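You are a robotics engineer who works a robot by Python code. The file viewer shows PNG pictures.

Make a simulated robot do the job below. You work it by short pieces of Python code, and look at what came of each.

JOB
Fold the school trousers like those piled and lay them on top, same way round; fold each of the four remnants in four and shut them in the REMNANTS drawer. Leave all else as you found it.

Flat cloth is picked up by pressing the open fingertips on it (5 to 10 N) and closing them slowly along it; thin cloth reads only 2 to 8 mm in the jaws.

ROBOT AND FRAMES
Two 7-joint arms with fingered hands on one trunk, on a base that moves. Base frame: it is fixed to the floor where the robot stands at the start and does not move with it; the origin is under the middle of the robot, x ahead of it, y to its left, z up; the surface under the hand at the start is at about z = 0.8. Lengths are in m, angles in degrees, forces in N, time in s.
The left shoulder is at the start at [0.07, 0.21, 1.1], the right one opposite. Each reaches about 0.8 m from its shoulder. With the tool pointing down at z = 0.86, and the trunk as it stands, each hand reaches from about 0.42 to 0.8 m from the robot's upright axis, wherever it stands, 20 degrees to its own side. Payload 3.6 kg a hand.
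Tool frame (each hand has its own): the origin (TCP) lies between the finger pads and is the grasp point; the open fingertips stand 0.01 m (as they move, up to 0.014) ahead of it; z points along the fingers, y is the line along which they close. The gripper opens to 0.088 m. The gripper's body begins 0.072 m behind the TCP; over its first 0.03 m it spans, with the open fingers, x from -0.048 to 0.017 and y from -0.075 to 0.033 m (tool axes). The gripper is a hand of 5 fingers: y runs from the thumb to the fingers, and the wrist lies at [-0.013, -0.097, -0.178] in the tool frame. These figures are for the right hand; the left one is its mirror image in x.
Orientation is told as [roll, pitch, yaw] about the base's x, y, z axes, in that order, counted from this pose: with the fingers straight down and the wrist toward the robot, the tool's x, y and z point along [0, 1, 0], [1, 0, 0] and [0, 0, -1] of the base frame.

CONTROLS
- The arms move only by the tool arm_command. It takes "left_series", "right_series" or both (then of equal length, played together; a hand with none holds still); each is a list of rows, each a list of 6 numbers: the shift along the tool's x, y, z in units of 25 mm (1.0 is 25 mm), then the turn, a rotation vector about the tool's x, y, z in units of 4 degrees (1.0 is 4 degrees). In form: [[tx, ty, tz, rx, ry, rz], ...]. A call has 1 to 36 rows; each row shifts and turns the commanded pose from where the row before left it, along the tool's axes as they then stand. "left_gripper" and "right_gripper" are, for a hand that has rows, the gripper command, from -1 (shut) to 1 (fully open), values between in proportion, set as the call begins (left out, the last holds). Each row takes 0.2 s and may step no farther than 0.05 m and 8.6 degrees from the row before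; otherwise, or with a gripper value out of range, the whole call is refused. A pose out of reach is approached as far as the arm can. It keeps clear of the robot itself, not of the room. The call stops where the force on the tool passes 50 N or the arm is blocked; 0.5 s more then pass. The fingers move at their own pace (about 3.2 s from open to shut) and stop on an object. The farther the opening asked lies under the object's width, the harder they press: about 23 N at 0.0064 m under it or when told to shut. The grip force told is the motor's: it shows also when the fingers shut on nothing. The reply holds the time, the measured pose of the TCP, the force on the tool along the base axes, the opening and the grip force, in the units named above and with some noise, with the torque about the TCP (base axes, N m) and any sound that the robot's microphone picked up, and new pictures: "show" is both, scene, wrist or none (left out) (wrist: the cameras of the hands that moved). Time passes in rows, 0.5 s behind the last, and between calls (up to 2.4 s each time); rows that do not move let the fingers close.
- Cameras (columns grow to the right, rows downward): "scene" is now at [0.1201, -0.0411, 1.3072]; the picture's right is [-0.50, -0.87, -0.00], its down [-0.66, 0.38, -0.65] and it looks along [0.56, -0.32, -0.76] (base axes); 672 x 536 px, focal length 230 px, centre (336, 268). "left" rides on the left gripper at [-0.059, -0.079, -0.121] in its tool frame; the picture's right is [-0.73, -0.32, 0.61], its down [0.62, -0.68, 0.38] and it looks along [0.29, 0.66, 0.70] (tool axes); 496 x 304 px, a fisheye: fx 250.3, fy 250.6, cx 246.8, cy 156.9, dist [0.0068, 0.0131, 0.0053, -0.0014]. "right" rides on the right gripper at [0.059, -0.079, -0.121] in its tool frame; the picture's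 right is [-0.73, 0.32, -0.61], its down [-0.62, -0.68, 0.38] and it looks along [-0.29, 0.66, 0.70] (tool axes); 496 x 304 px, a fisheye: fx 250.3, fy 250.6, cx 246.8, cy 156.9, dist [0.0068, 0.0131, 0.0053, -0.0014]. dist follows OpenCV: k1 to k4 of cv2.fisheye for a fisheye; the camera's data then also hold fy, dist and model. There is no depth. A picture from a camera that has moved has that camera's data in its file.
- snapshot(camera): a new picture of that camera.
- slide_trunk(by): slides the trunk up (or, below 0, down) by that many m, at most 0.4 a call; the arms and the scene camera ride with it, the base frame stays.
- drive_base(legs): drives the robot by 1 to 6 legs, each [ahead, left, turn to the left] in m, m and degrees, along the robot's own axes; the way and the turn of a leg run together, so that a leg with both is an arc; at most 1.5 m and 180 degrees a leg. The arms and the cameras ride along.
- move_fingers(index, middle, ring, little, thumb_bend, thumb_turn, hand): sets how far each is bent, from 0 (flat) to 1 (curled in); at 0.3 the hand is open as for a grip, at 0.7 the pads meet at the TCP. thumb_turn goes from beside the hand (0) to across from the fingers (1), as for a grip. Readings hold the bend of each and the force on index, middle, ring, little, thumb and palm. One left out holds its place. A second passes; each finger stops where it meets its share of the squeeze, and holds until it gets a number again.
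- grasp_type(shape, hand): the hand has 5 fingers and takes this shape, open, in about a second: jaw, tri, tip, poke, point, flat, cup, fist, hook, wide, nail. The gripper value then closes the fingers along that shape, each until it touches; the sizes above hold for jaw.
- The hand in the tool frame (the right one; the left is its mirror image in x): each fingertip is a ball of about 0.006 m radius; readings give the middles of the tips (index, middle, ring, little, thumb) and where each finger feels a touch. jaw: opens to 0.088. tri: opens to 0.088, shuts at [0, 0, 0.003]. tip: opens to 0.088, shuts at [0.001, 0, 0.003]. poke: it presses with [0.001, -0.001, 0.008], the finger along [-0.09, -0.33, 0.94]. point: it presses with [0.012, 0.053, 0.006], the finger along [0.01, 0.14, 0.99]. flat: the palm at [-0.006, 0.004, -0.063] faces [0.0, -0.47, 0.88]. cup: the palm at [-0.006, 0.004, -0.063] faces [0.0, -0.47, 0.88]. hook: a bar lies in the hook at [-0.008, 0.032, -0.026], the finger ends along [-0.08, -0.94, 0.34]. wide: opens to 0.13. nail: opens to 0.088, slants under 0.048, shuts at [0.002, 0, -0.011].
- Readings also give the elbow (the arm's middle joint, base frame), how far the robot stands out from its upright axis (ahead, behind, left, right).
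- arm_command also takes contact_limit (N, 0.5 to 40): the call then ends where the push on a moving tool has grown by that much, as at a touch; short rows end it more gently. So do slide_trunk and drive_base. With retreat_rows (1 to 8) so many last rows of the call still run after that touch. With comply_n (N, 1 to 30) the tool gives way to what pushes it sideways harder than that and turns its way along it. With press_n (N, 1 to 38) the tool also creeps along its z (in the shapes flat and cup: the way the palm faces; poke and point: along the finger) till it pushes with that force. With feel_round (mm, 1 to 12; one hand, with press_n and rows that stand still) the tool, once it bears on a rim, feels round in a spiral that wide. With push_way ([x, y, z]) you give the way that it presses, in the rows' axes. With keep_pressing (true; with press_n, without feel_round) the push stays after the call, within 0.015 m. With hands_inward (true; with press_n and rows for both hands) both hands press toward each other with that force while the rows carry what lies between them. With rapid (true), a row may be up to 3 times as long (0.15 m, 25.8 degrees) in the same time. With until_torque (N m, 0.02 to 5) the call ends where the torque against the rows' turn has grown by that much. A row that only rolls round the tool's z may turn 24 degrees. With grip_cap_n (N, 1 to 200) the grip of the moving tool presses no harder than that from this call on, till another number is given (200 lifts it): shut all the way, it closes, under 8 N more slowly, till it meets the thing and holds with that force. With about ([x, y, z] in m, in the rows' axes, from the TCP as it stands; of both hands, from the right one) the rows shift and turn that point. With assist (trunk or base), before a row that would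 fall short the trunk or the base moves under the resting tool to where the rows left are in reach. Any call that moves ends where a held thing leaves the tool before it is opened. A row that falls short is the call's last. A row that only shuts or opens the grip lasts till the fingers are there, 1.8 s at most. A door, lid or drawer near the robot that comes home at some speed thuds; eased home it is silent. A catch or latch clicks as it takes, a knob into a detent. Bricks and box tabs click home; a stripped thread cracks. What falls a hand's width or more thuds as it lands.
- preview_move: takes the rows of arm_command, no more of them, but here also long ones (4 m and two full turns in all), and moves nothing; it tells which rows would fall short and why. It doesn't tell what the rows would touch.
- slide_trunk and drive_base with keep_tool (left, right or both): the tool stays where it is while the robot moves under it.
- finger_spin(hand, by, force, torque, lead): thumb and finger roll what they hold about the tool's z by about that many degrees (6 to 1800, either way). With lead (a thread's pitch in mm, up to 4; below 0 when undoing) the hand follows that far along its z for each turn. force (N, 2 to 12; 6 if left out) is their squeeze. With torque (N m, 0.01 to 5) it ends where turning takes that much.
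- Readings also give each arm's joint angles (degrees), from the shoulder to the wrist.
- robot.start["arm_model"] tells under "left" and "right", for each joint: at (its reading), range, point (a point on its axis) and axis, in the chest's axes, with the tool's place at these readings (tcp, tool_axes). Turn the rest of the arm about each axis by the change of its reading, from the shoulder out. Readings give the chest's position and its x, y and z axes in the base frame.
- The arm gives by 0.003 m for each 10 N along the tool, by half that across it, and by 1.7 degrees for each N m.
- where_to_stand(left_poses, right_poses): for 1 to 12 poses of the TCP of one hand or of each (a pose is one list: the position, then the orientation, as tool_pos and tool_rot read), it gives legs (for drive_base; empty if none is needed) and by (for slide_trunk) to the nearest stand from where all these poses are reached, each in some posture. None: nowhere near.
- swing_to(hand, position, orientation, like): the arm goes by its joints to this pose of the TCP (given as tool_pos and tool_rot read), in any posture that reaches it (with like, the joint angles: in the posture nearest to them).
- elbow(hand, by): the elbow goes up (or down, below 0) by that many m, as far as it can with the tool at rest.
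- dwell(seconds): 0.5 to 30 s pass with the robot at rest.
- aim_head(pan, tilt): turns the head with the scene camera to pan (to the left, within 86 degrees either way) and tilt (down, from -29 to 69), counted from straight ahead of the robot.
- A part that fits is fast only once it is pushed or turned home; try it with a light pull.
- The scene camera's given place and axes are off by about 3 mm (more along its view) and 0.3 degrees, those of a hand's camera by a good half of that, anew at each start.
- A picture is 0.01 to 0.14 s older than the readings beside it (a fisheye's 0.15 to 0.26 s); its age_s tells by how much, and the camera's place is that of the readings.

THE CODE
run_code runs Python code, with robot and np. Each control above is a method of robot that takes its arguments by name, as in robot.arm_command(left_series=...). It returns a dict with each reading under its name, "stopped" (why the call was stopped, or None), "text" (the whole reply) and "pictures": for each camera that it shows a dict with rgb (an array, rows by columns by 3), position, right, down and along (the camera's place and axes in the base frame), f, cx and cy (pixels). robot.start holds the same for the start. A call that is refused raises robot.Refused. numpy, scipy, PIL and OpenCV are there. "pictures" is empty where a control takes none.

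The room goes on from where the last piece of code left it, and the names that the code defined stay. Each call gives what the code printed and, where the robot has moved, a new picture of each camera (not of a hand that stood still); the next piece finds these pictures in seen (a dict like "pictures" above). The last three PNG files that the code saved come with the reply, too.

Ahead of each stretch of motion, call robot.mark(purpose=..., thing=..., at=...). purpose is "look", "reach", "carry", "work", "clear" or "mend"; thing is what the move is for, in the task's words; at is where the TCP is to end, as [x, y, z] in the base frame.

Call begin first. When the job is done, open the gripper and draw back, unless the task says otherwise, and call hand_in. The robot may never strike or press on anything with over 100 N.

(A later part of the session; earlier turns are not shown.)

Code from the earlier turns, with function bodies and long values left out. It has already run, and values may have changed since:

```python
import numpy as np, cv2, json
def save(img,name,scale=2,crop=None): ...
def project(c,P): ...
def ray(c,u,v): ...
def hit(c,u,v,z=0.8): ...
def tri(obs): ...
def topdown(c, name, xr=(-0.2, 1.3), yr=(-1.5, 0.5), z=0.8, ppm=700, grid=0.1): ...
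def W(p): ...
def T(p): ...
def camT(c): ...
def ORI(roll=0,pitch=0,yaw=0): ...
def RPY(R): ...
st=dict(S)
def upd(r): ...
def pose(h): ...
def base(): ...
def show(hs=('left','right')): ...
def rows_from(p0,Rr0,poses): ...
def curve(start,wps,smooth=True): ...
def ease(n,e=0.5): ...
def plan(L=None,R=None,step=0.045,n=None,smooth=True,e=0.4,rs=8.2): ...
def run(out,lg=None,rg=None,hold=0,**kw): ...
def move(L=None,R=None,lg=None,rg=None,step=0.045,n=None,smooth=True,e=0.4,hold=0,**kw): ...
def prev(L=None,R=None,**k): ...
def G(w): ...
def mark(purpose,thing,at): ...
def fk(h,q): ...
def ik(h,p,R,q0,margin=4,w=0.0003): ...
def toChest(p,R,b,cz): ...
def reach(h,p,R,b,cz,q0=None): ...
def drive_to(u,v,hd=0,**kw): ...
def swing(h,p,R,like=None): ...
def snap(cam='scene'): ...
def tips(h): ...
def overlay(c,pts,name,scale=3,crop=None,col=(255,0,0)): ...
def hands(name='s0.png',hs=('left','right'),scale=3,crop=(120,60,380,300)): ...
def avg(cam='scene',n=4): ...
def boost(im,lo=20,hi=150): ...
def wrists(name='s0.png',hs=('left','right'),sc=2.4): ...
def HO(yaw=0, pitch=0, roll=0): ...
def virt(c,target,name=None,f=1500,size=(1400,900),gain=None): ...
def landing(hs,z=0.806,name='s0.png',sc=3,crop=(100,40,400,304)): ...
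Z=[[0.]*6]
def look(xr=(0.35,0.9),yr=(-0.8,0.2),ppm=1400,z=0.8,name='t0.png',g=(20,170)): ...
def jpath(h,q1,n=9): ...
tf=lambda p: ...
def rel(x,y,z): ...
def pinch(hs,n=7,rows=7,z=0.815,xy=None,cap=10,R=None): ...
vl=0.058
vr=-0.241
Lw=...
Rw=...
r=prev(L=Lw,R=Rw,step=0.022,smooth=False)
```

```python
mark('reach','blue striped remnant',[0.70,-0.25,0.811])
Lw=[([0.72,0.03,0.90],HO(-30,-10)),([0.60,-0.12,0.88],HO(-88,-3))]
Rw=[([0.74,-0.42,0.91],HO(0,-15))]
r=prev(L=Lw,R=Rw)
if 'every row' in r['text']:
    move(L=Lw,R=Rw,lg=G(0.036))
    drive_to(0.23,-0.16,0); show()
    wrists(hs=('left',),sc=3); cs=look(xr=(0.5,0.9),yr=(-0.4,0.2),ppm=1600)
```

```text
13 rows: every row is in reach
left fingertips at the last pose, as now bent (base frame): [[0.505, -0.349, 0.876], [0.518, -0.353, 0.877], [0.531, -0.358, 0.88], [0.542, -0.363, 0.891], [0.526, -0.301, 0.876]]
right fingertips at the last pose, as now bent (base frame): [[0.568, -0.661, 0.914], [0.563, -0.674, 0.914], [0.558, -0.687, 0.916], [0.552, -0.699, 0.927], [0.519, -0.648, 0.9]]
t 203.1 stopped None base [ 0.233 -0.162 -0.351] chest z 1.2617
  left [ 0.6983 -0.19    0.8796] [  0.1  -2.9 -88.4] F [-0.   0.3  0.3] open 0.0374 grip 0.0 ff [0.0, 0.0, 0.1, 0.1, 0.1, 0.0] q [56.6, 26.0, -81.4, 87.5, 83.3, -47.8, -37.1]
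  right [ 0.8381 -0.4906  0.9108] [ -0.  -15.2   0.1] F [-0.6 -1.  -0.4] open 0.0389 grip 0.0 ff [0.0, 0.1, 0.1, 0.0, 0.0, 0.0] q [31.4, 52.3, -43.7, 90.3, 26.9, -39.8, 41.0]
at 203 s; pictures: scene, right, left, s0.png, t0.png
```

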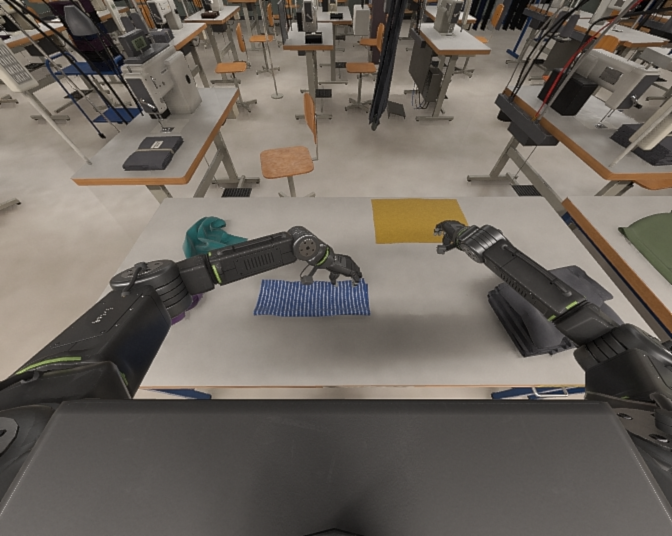

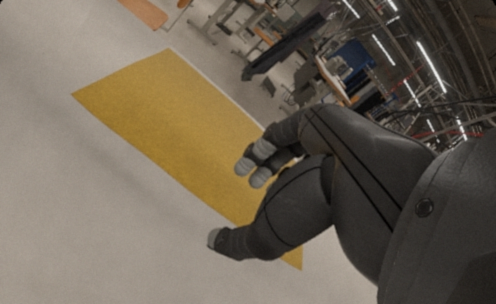

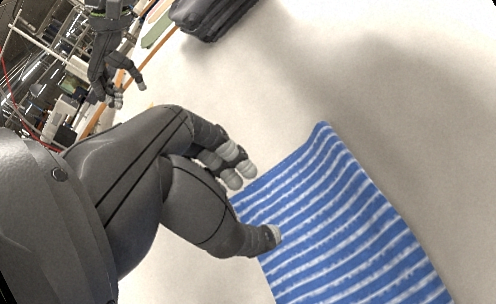

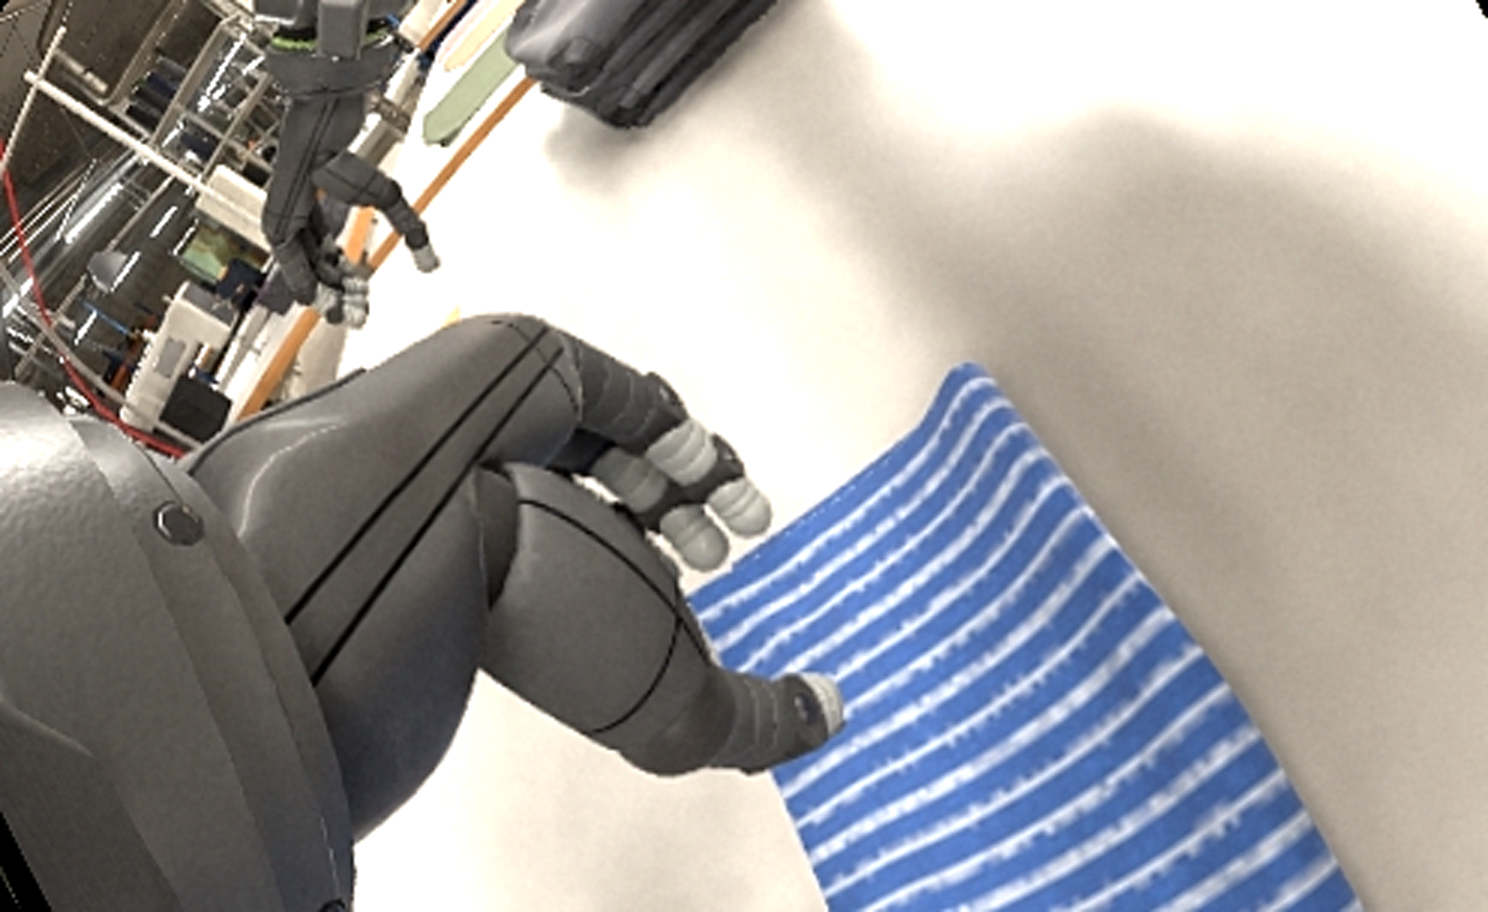

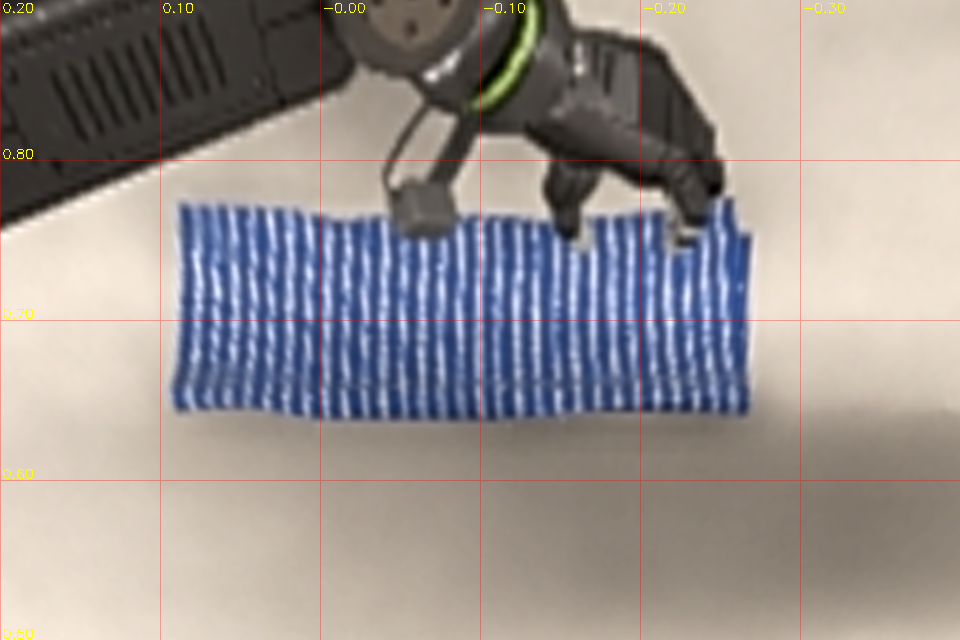

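```python
cl=avg('left'); ed=[hit(cl,u/3,v/3,0.802) for u,v in ((700,590),(830,497),(915,432))]; print(np.round(ed,3))
ve=np.mean([p[1] for p in ed]); g=[0.70,ve-0.005+0.024]
move(L=[(np.r_[g[0],g[1]+0.01,0.85],HO(-90,1)),(np.r_[g,0.828],HO(-90,2))],step=0.03); landing(('left',),z=0.802,name='s1.png')
pinch(('left',),cap=12)
mark('work','blue striped remnant',[0.70,0.045,0.83])
move(L=[([0.70,g[1]+0.01,0.85],HO(-90,0)),([0.70,g[1]+0.05,0.90],HO(-90,-8))],step=0.03); show(('left',))
wrists(hs=('left',),sc=2.5); cs=look(xr=(0.5,0.9),yr=(-0.4,0.2),ppm=1600)
```

```text
[[ 0.762 -0.272  0.802]
 [ 0.7   -0.269  0.802]
 [ 0.663 -0.268  0.802]]
shut left [ 0.7003 -0.2514  0.8103] [-0.6, -0.5, 7.2] 0.0 12.2 [[-0.0031, 0.002, 0.0025], [0.0075, 0.0018, 0.0027]] [0.0011, -0.0117, 0.0016]
t 211.3 stopped None base [ 0.233 -0.162 -0.351] chest z 1.2617
  left [ 0.7    -0.2002  0.8979] [  0.2  -7.7 -89.9] F [-0.5  0.5 -0.4] open 0.0 grip 12.2 ff [0.0, 0.0, 0.0, 0.0, 0.0, 0.0] q [54.3, 26.2, -76.3, 88.2, 86.4, -48.6, -42.1]
at 213 s; pictures: scene, left, s1.png, s0.png, t0.png
```

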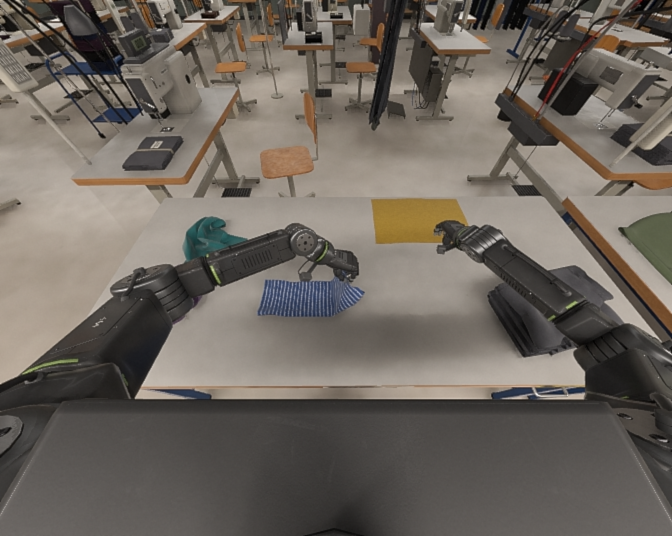

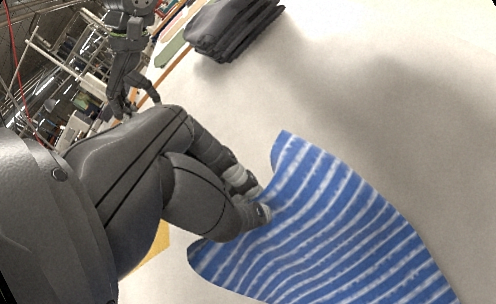

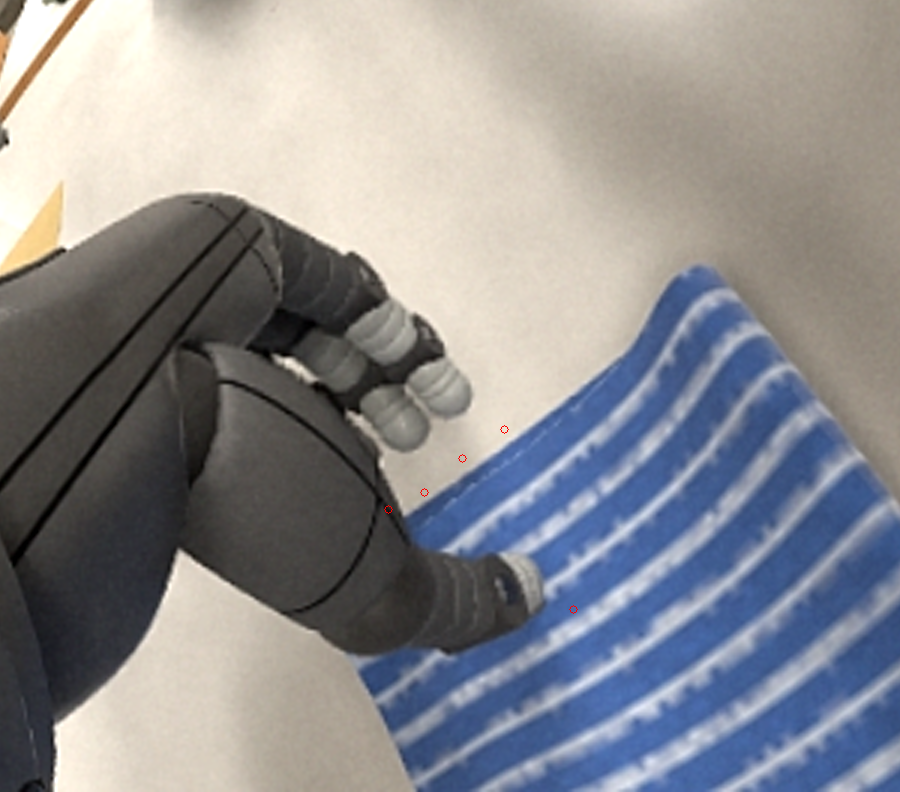

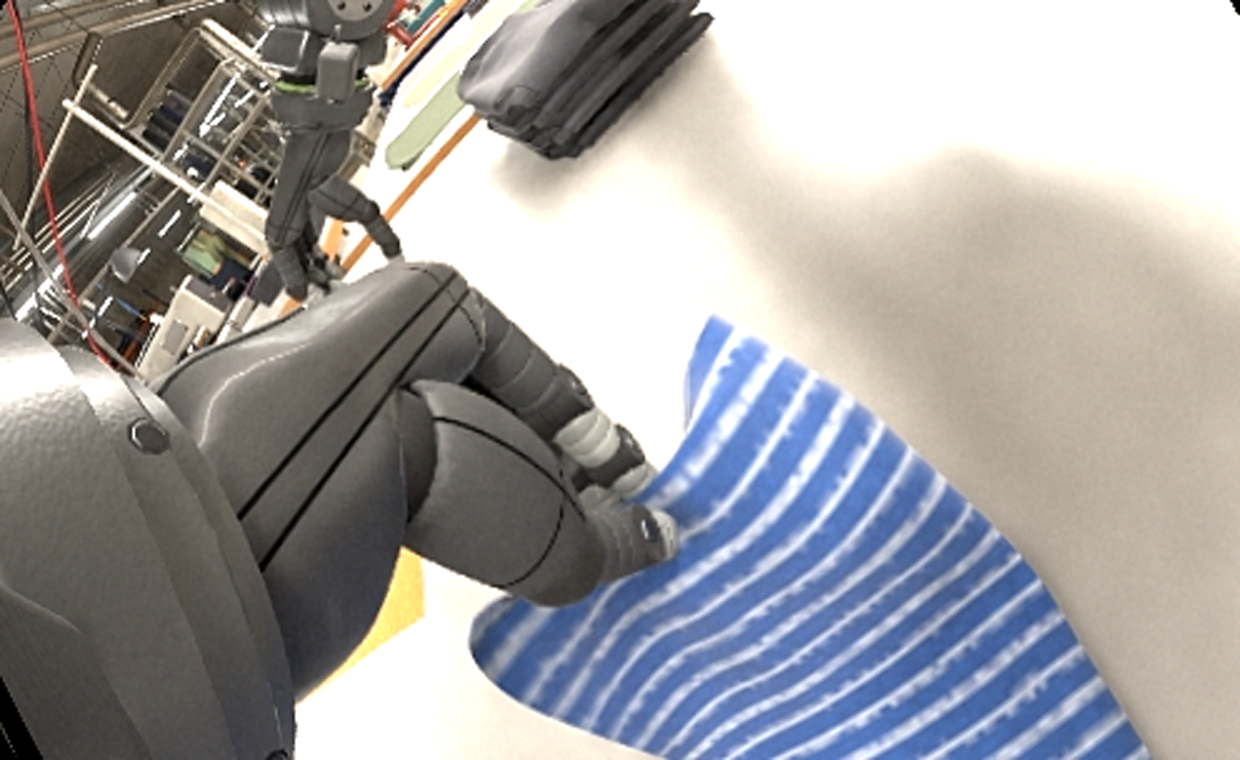

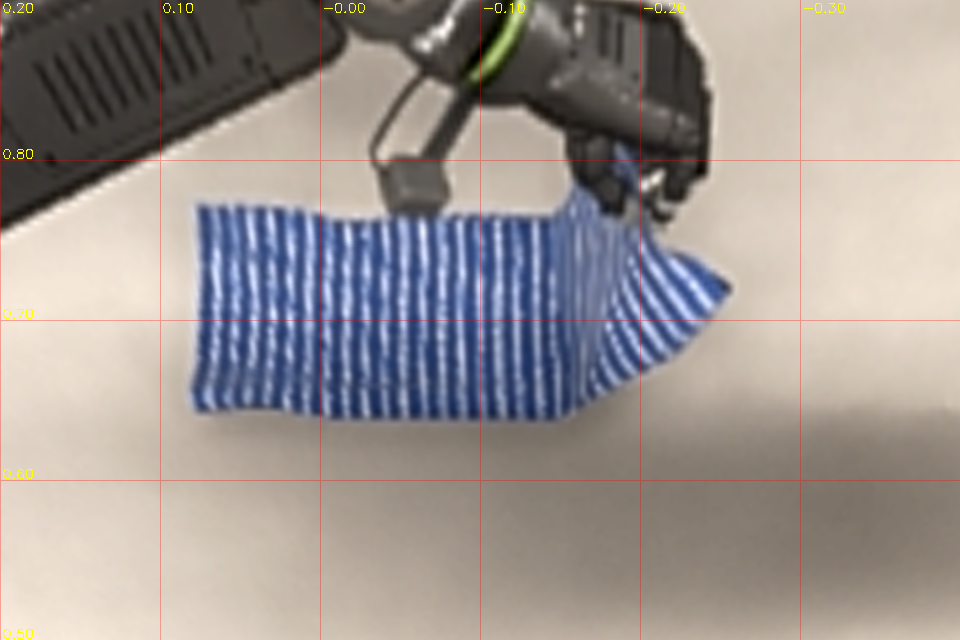

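```python
Lw=[([0.70,-0.11,0.925],HO(-90,-12)),([0.70,-0.03,0.902],HO(-90,-18)),([0.70,0.02,0.86],HO(-90,-20)),([0.70,0.038,0.83],HO(-90,-18))]
r=prev(L=Lw,step=0.03)
if 'every row' in r['text']:
    move(L=Lw,step=0.03); show(('left',)); look(xr=(0.5,0.9),yr=(-0.3,0.3),ppm=1600,name='t1.png')
    upd(robot.arm_command(left_series=Z*4,left_gripper=G(0.045)))
    wrists(hs=('left',),sc=2.5); cs=look(xr=(0.5,0.9),yr=(-0.3,0.3),ppm=1600)
```

```text
12 rows: every row is in reach
left fingertips at the last pose, as now bent (base frame): [[0.664, -0.216, 0.826], [0.674, -0.218, 0.825], [0.69, -0.22, 0.828], [0.703, -0.223, 0.838], [0.671, -0.206, 0.824]]
t 218.0 stopped None base [ 0.233 -0.162 -0.351] chest z 1.2615
  left [0.7001 0.0386 0.8285] [ -0.2 -18.6 -90.2] F [-0.2  1.5  0.2] open 0.0 grip 11.4 ff [0.0, 0.0, 0.0, 0.0, 0.0, 0.0] q [36.2, 46.3, -58.0, 70.4, 121.2, -62.7, -97.7]
at 220 s; pictures: scene, left, t1.png, s0.png, t0.png
```

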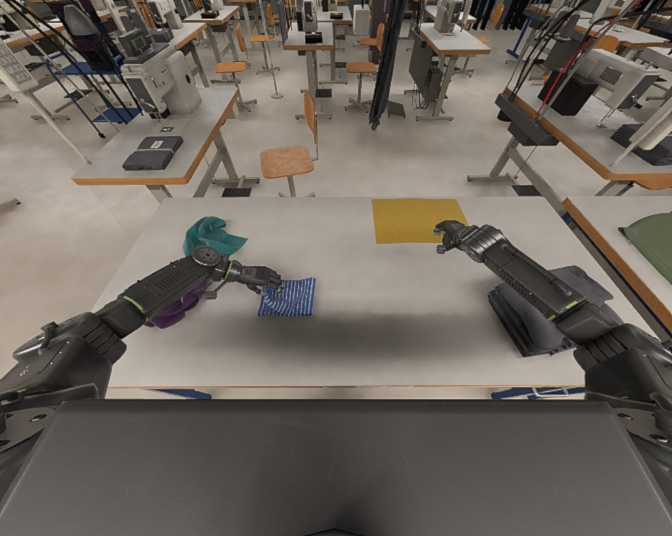

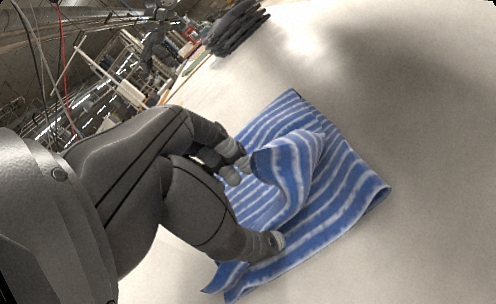

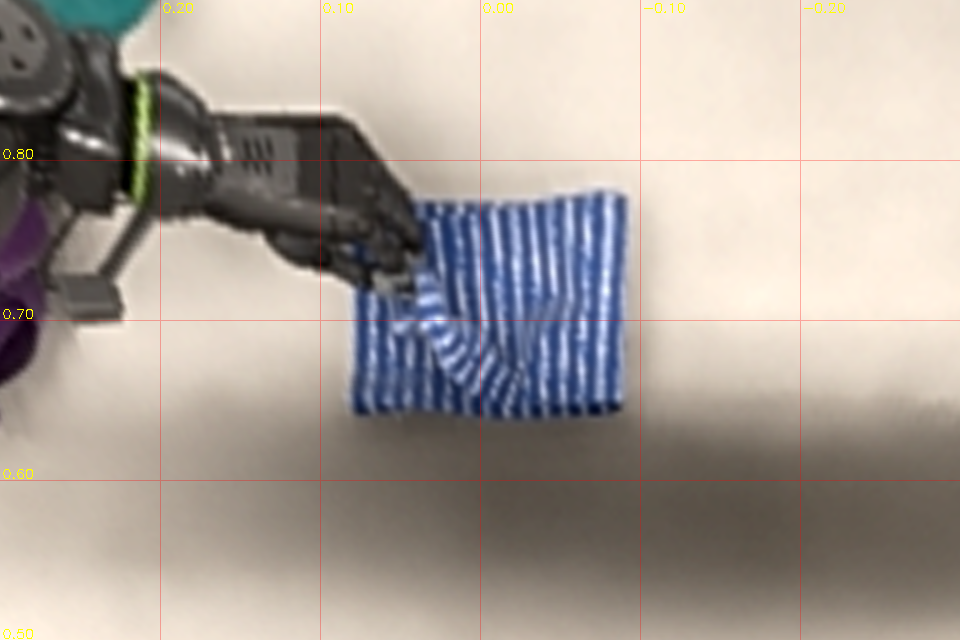

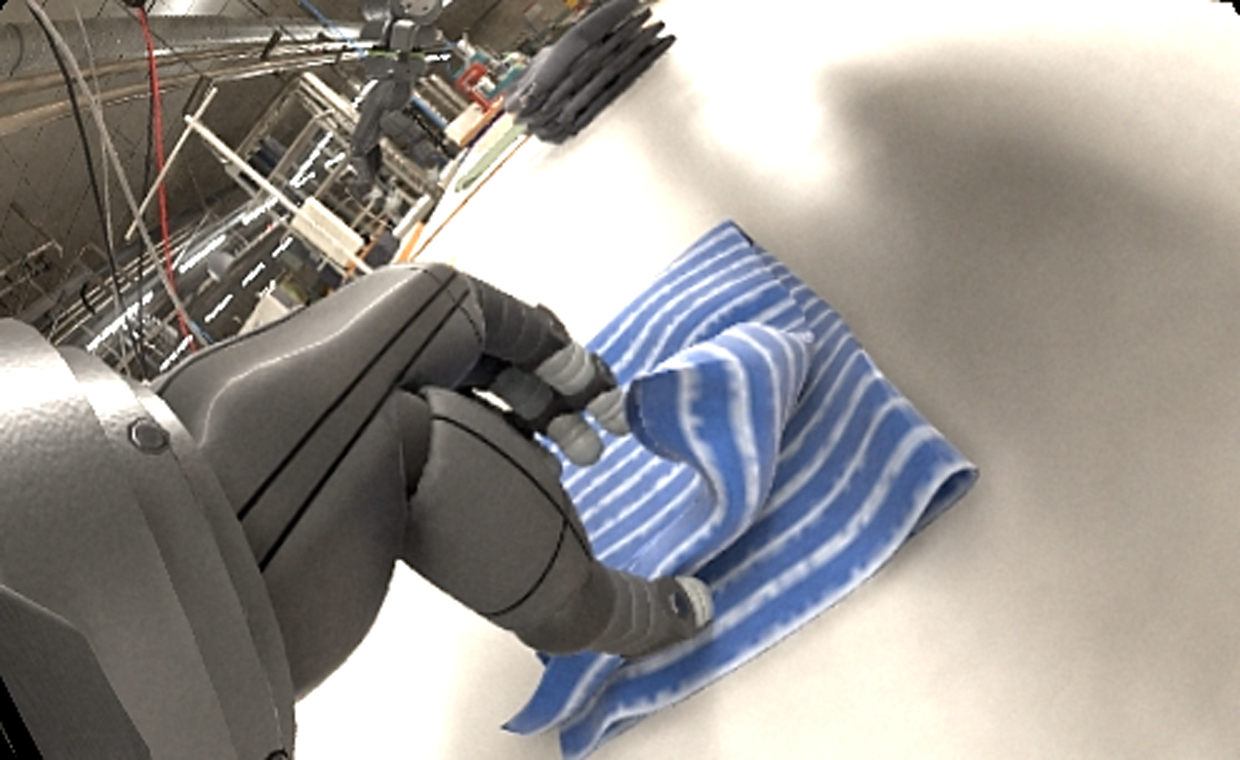

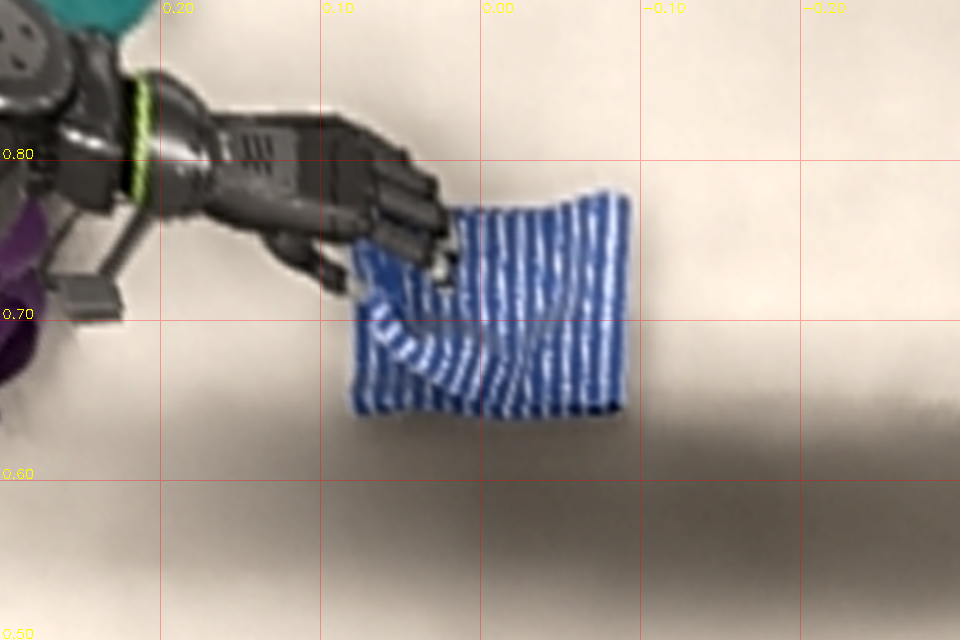

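```python
mark('work','blue striped remnant',[0.62,0.115,0.822])
Lw=[([0.697,0.062,0.826],HO(-90,-8)),([0.66,0.085,0.823],HO(-90,-3)),([0.62,0.112,0.822],HO(-90,-3)),([0.61,0.12,0.87],HO(-85,-6))]
r=prev(L=Lw,step=0.02,smooth=False)
if 'every row' in r['text']:
    move(L=Lw,step=0.02,smooth=False,hold=1); show(('left',))
    wrists(hs=('left',),sc=2.5); cs=look(xr=(0.5,0.9),yr=(-0.3,0.3),ppm=1600)
```

```text
13 rows: every row is in reach
left fingertips at the last pose, as now bent (base frame): [[0.6, -0.131, 0.869], [0.613, -0.135, 0.869], [0.626, -0.139, 0.873], [0.638, -0.143, 0.883], [0.62, -0.077, 0.864]]
t 223.1 stopped None base [ 0.233 -0.162 -0.351] chest z 1.2618
  left [0.6097 0.1201 0.8701] [  0.4  -6.  -85.1] F [ 0.3  0.4 -0.1] open 0.0443 grip 0.0 ff [0.1, 0.0, 0.1, 0.0, 0.0, 0.0] q [29.2, 73.8, -60.5, 101.6, 116.8, -48.6, -84.7]
at 223 s; pictures: scene, left, s0.png, t0.png
```

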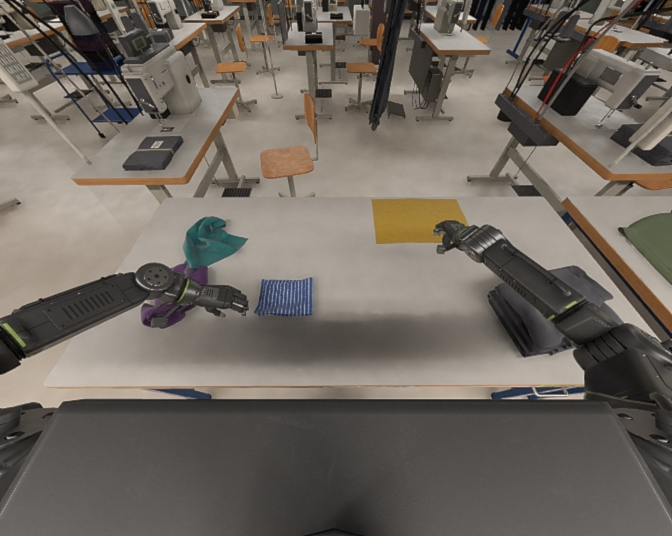

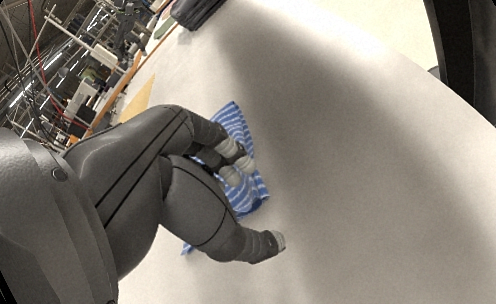

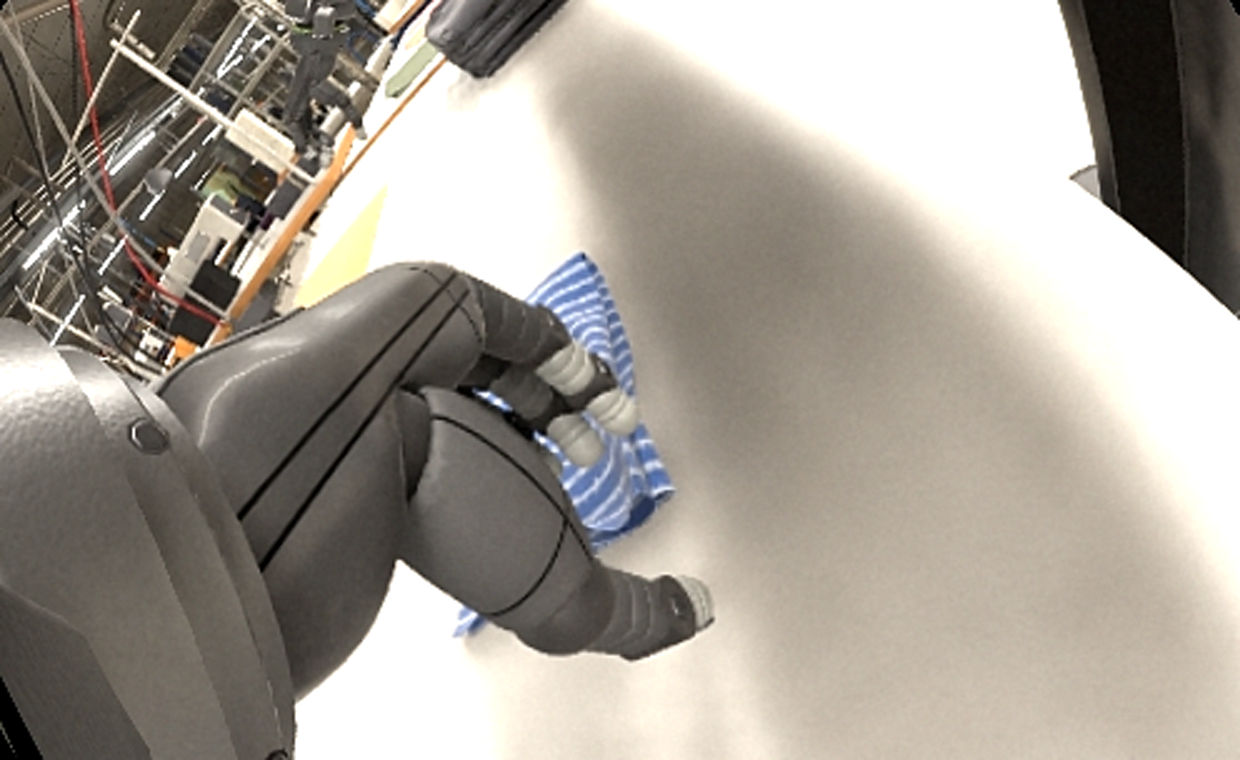

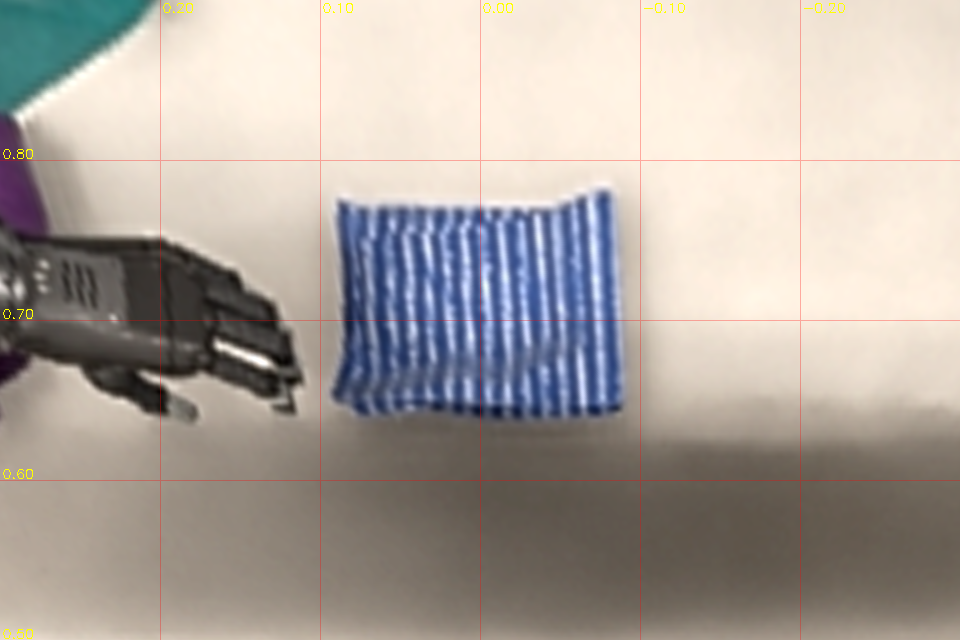

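```python
mark('reach','yellow remnant',[0.95,-0.665,0.811])
Lw=[(rel(0.46,0.25,0.92),HO(-45,-12)),(rel(0.585,0.162,0.93),HO(0,-15))]; Rw=[(rel(0.585,-0.162,0.94),HO(0,-15))]
r=prev(L=Lw,R=Rw)
if 'every row' in r['text']:
    move(L=Lw,R=Rw,lg=G(0.034),rg=G(0.034))
    drive_to(0.29,-0.504,0); show()
    cs=look(xr=(0.4,1.3),yr=(-1.0,0.2),ppm=1000); wrists()
```

```text
13 rows: every row is in reach
left fingertips at the last pose, as now bent (base frame): [[0.788, -0.31, 0.933], [0.793, -0.297, 0.933], [0.798, -0.284, 0.936], [0.801, -0.272, 0.946], [0.737, -0.285, 0.919]]
right fingertips at the last pose, as now bent (base frame): [[0.672, -0.603, 0.943], [0.667, -0.616, 0.944], [0.661, -0.628, 0.945], [0.656, -0.64, 0.957], [0.622, -0.589, 0.93]]
t 229.3 stopped None base [ 0.292 -0.505  0.349] chest z 1.2615
  left [ 0.8757 -0.3383  0.9284] [  0.1 -14.8   0.5] F [-0.4 -0.8  0.8] open 0.0346 grip 0.1 ff [0.1, 0.0, 0.0, 0.0, 0.1, 0.0] q [35.5, 36.8, -51.9, 102.7, 8.3, -64.0, 56.3]
  right [ 0.8772 -0.663   0.94  ] [ -0.1 -15.2   0.7] F [-0.9 -0.  -0.2] open 0.0329 grip 0.1 ff [0.0, 0.0, 0.1, 0.0, 0.0, 0.0] q [32.9, 36.2, -46.8, 104.4, 9.1, -64.6, 52.0]
at 229 s; pictures: scene, right, left, t0.png, s0.png
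```

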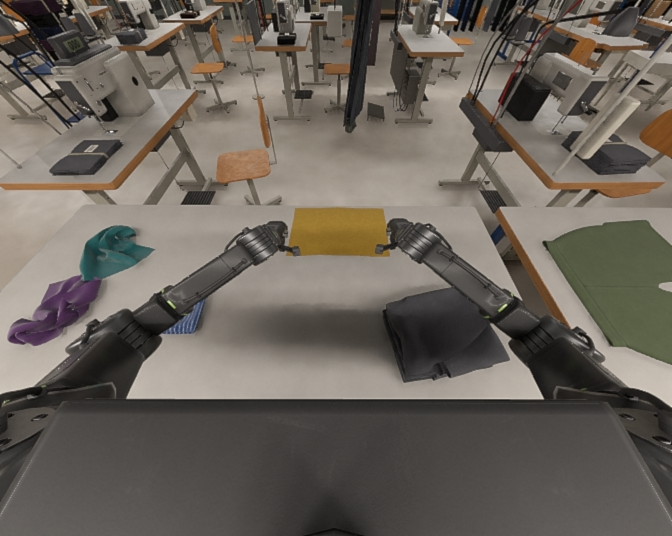

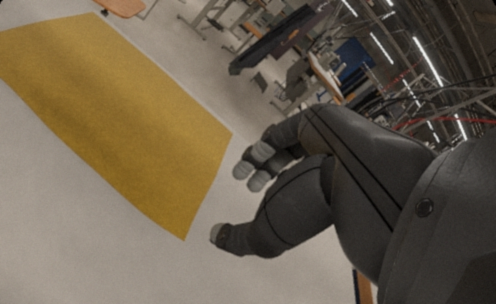

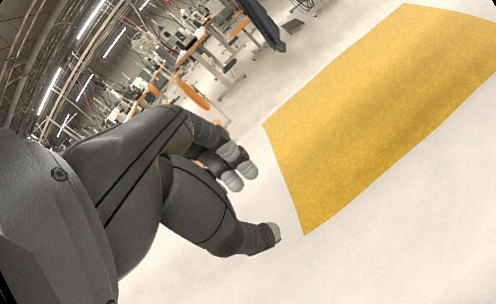

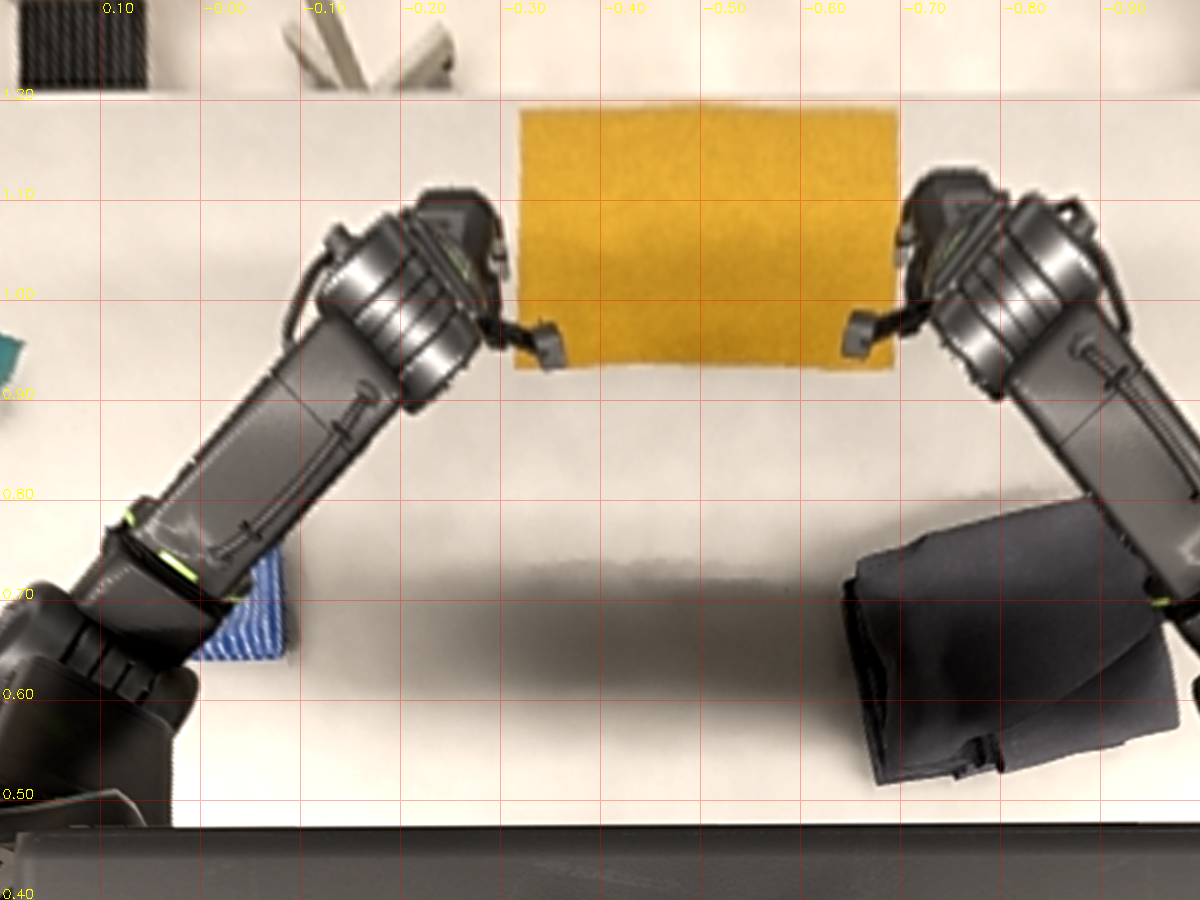

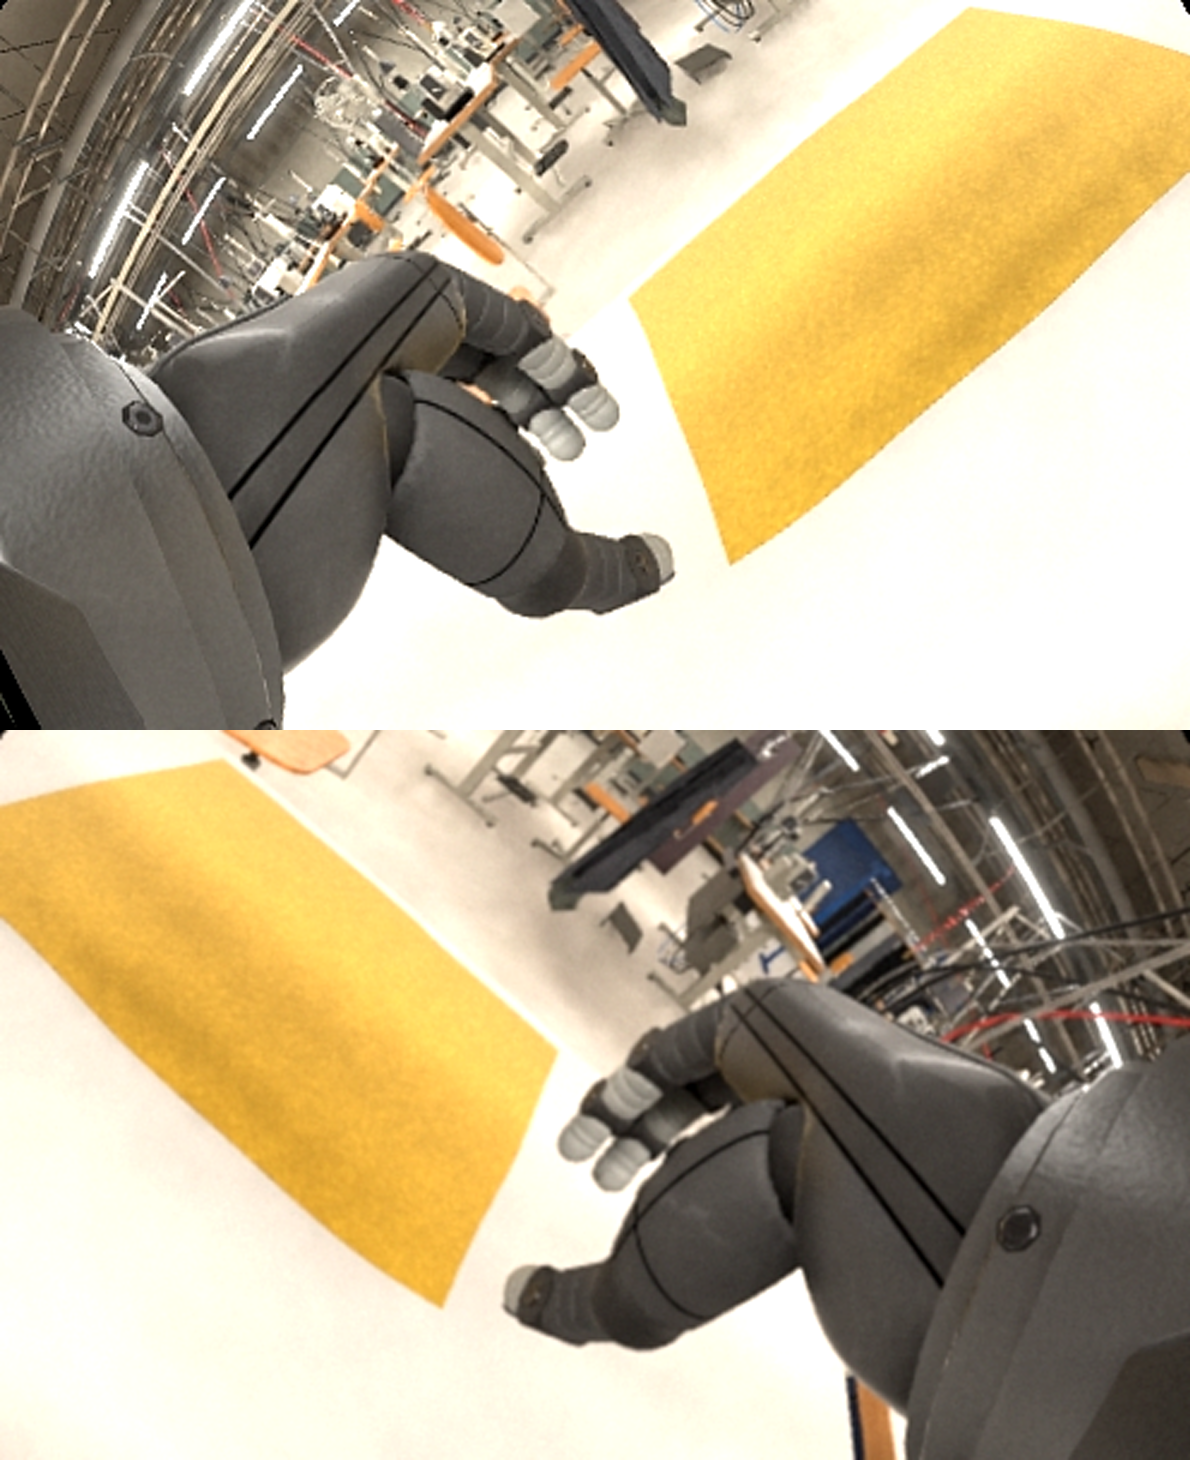

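```python
cl=avg('left'); cr=avg('right')
a=hit(cl,731/2.4,566/2.4,0.802); b_=hit(cr,443/2.4,578/2.4,0.802); print(a,b_)
gl=np.array([a[0]+0.024,a[1]-0.027]); gr=np.array([b_[0]+0.024,b_[1]+0.027])
Lw=[(np.r_[gl-[0.015,0],0.865],HO(0,-3)),(np.r_[gl,0.828],HO(0,0))]; Rw=[(np.r_[gr-[0.015,0],0.865],HO(0,-3)),(np.r_[gr,0.828],HO(0,0))]
r=prev(L=Lw,R=Rw)
if 'every row' in r['text']:
    move(L=Lw,R=Rw); landing(('left','right'),z=0.802,name='s1.png')
    pinch(('left','right'),rows=6)
    mark('carry','yellow remnant',[0.55,-0.535,0.85])
    pl,prr=pose('left')[0],pose('right')[0]
    Lw=[([0.935,pl[1]-0.001,0.835],HO(0,-3)),([0.90,pl[1]+0.007,0.85],HO(0,-8))]; Rw=[([0.935,prr[1]+0.001,0.835],HO(0,-3)),([0.90,prr[1]+0.013,0.85],HO(0,-8))]
    move(L=Lw,R=Rw,step=0.025); show(); hands()
```

```text
[ 0.92300697 -0.31178768  0.802     ] [ 0.92542197 -0.68886707  0.802     ]
4 rows: every row is in reach
left fingertips at the last pose, as now bent (base frame): [[0.784, -0.668, 0.825], [0.789, -0.655, 0.825], [0.795, -0.642, 0.827], [0.8, -0.632, 0.838], [0.741, -0.647, 0.826]]
right fingertips at the last pose, as now bent (base frame): [[0.675, -0.961, 0.825], [0.67, -0.974, 0.825], [0.666, -0.988, 0.827], [0.662, -1.0, 0.838], [0.63, -0.95, 0.825]]
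shut left [ 0.9475 -0.3409  0.8106] [-0.1, 0.9, 6.7] 0.0 10.3 [[-0.0052, 0.0024, 0.0029], [0.0083, 0.0002, 0.0039]] [0.001, -0.0006, 0.0028]
shut right [ 0.95   -0.6622  0.811 ] [1.1, 1.0, 6.3] 0.0 9.3 [[0.0025, 0.004, 0.0038], [-0.0103, 0.0007, 0.0025]] [-0.002, -0.0069, 0.0037]
t 237.0 stopped None base [ 0.292 -0.505  0.349] chest z 1.2615
  left [ 0.9004 -0.3336  0.8466] [-0.1 -7.8  0.2] F [-0.1 -0.5  0.5] open 0.0 grip 3.4 ff [0.0, 0.0, 0.0, 0.0, 0.0, 0.1] q [35.8, 29.7, -52.3, 82.6, 12.6, -53.7, 49.8]
  right [ 0.9006 -0.6502  0.8464] [-0.3 -7.7 -0.1] F [-0.3  0.3 -0.2] open 0.0 grip 10.5 ff [0.0, 0.1, 0.0, 0.0, 0.0, 0.0] q [33.6, 25.9, -48.6, 82.6, 9.1, -56.3, 48.1]
at 237 s; pictures: scene, right, left, s1.png, s0.png
```

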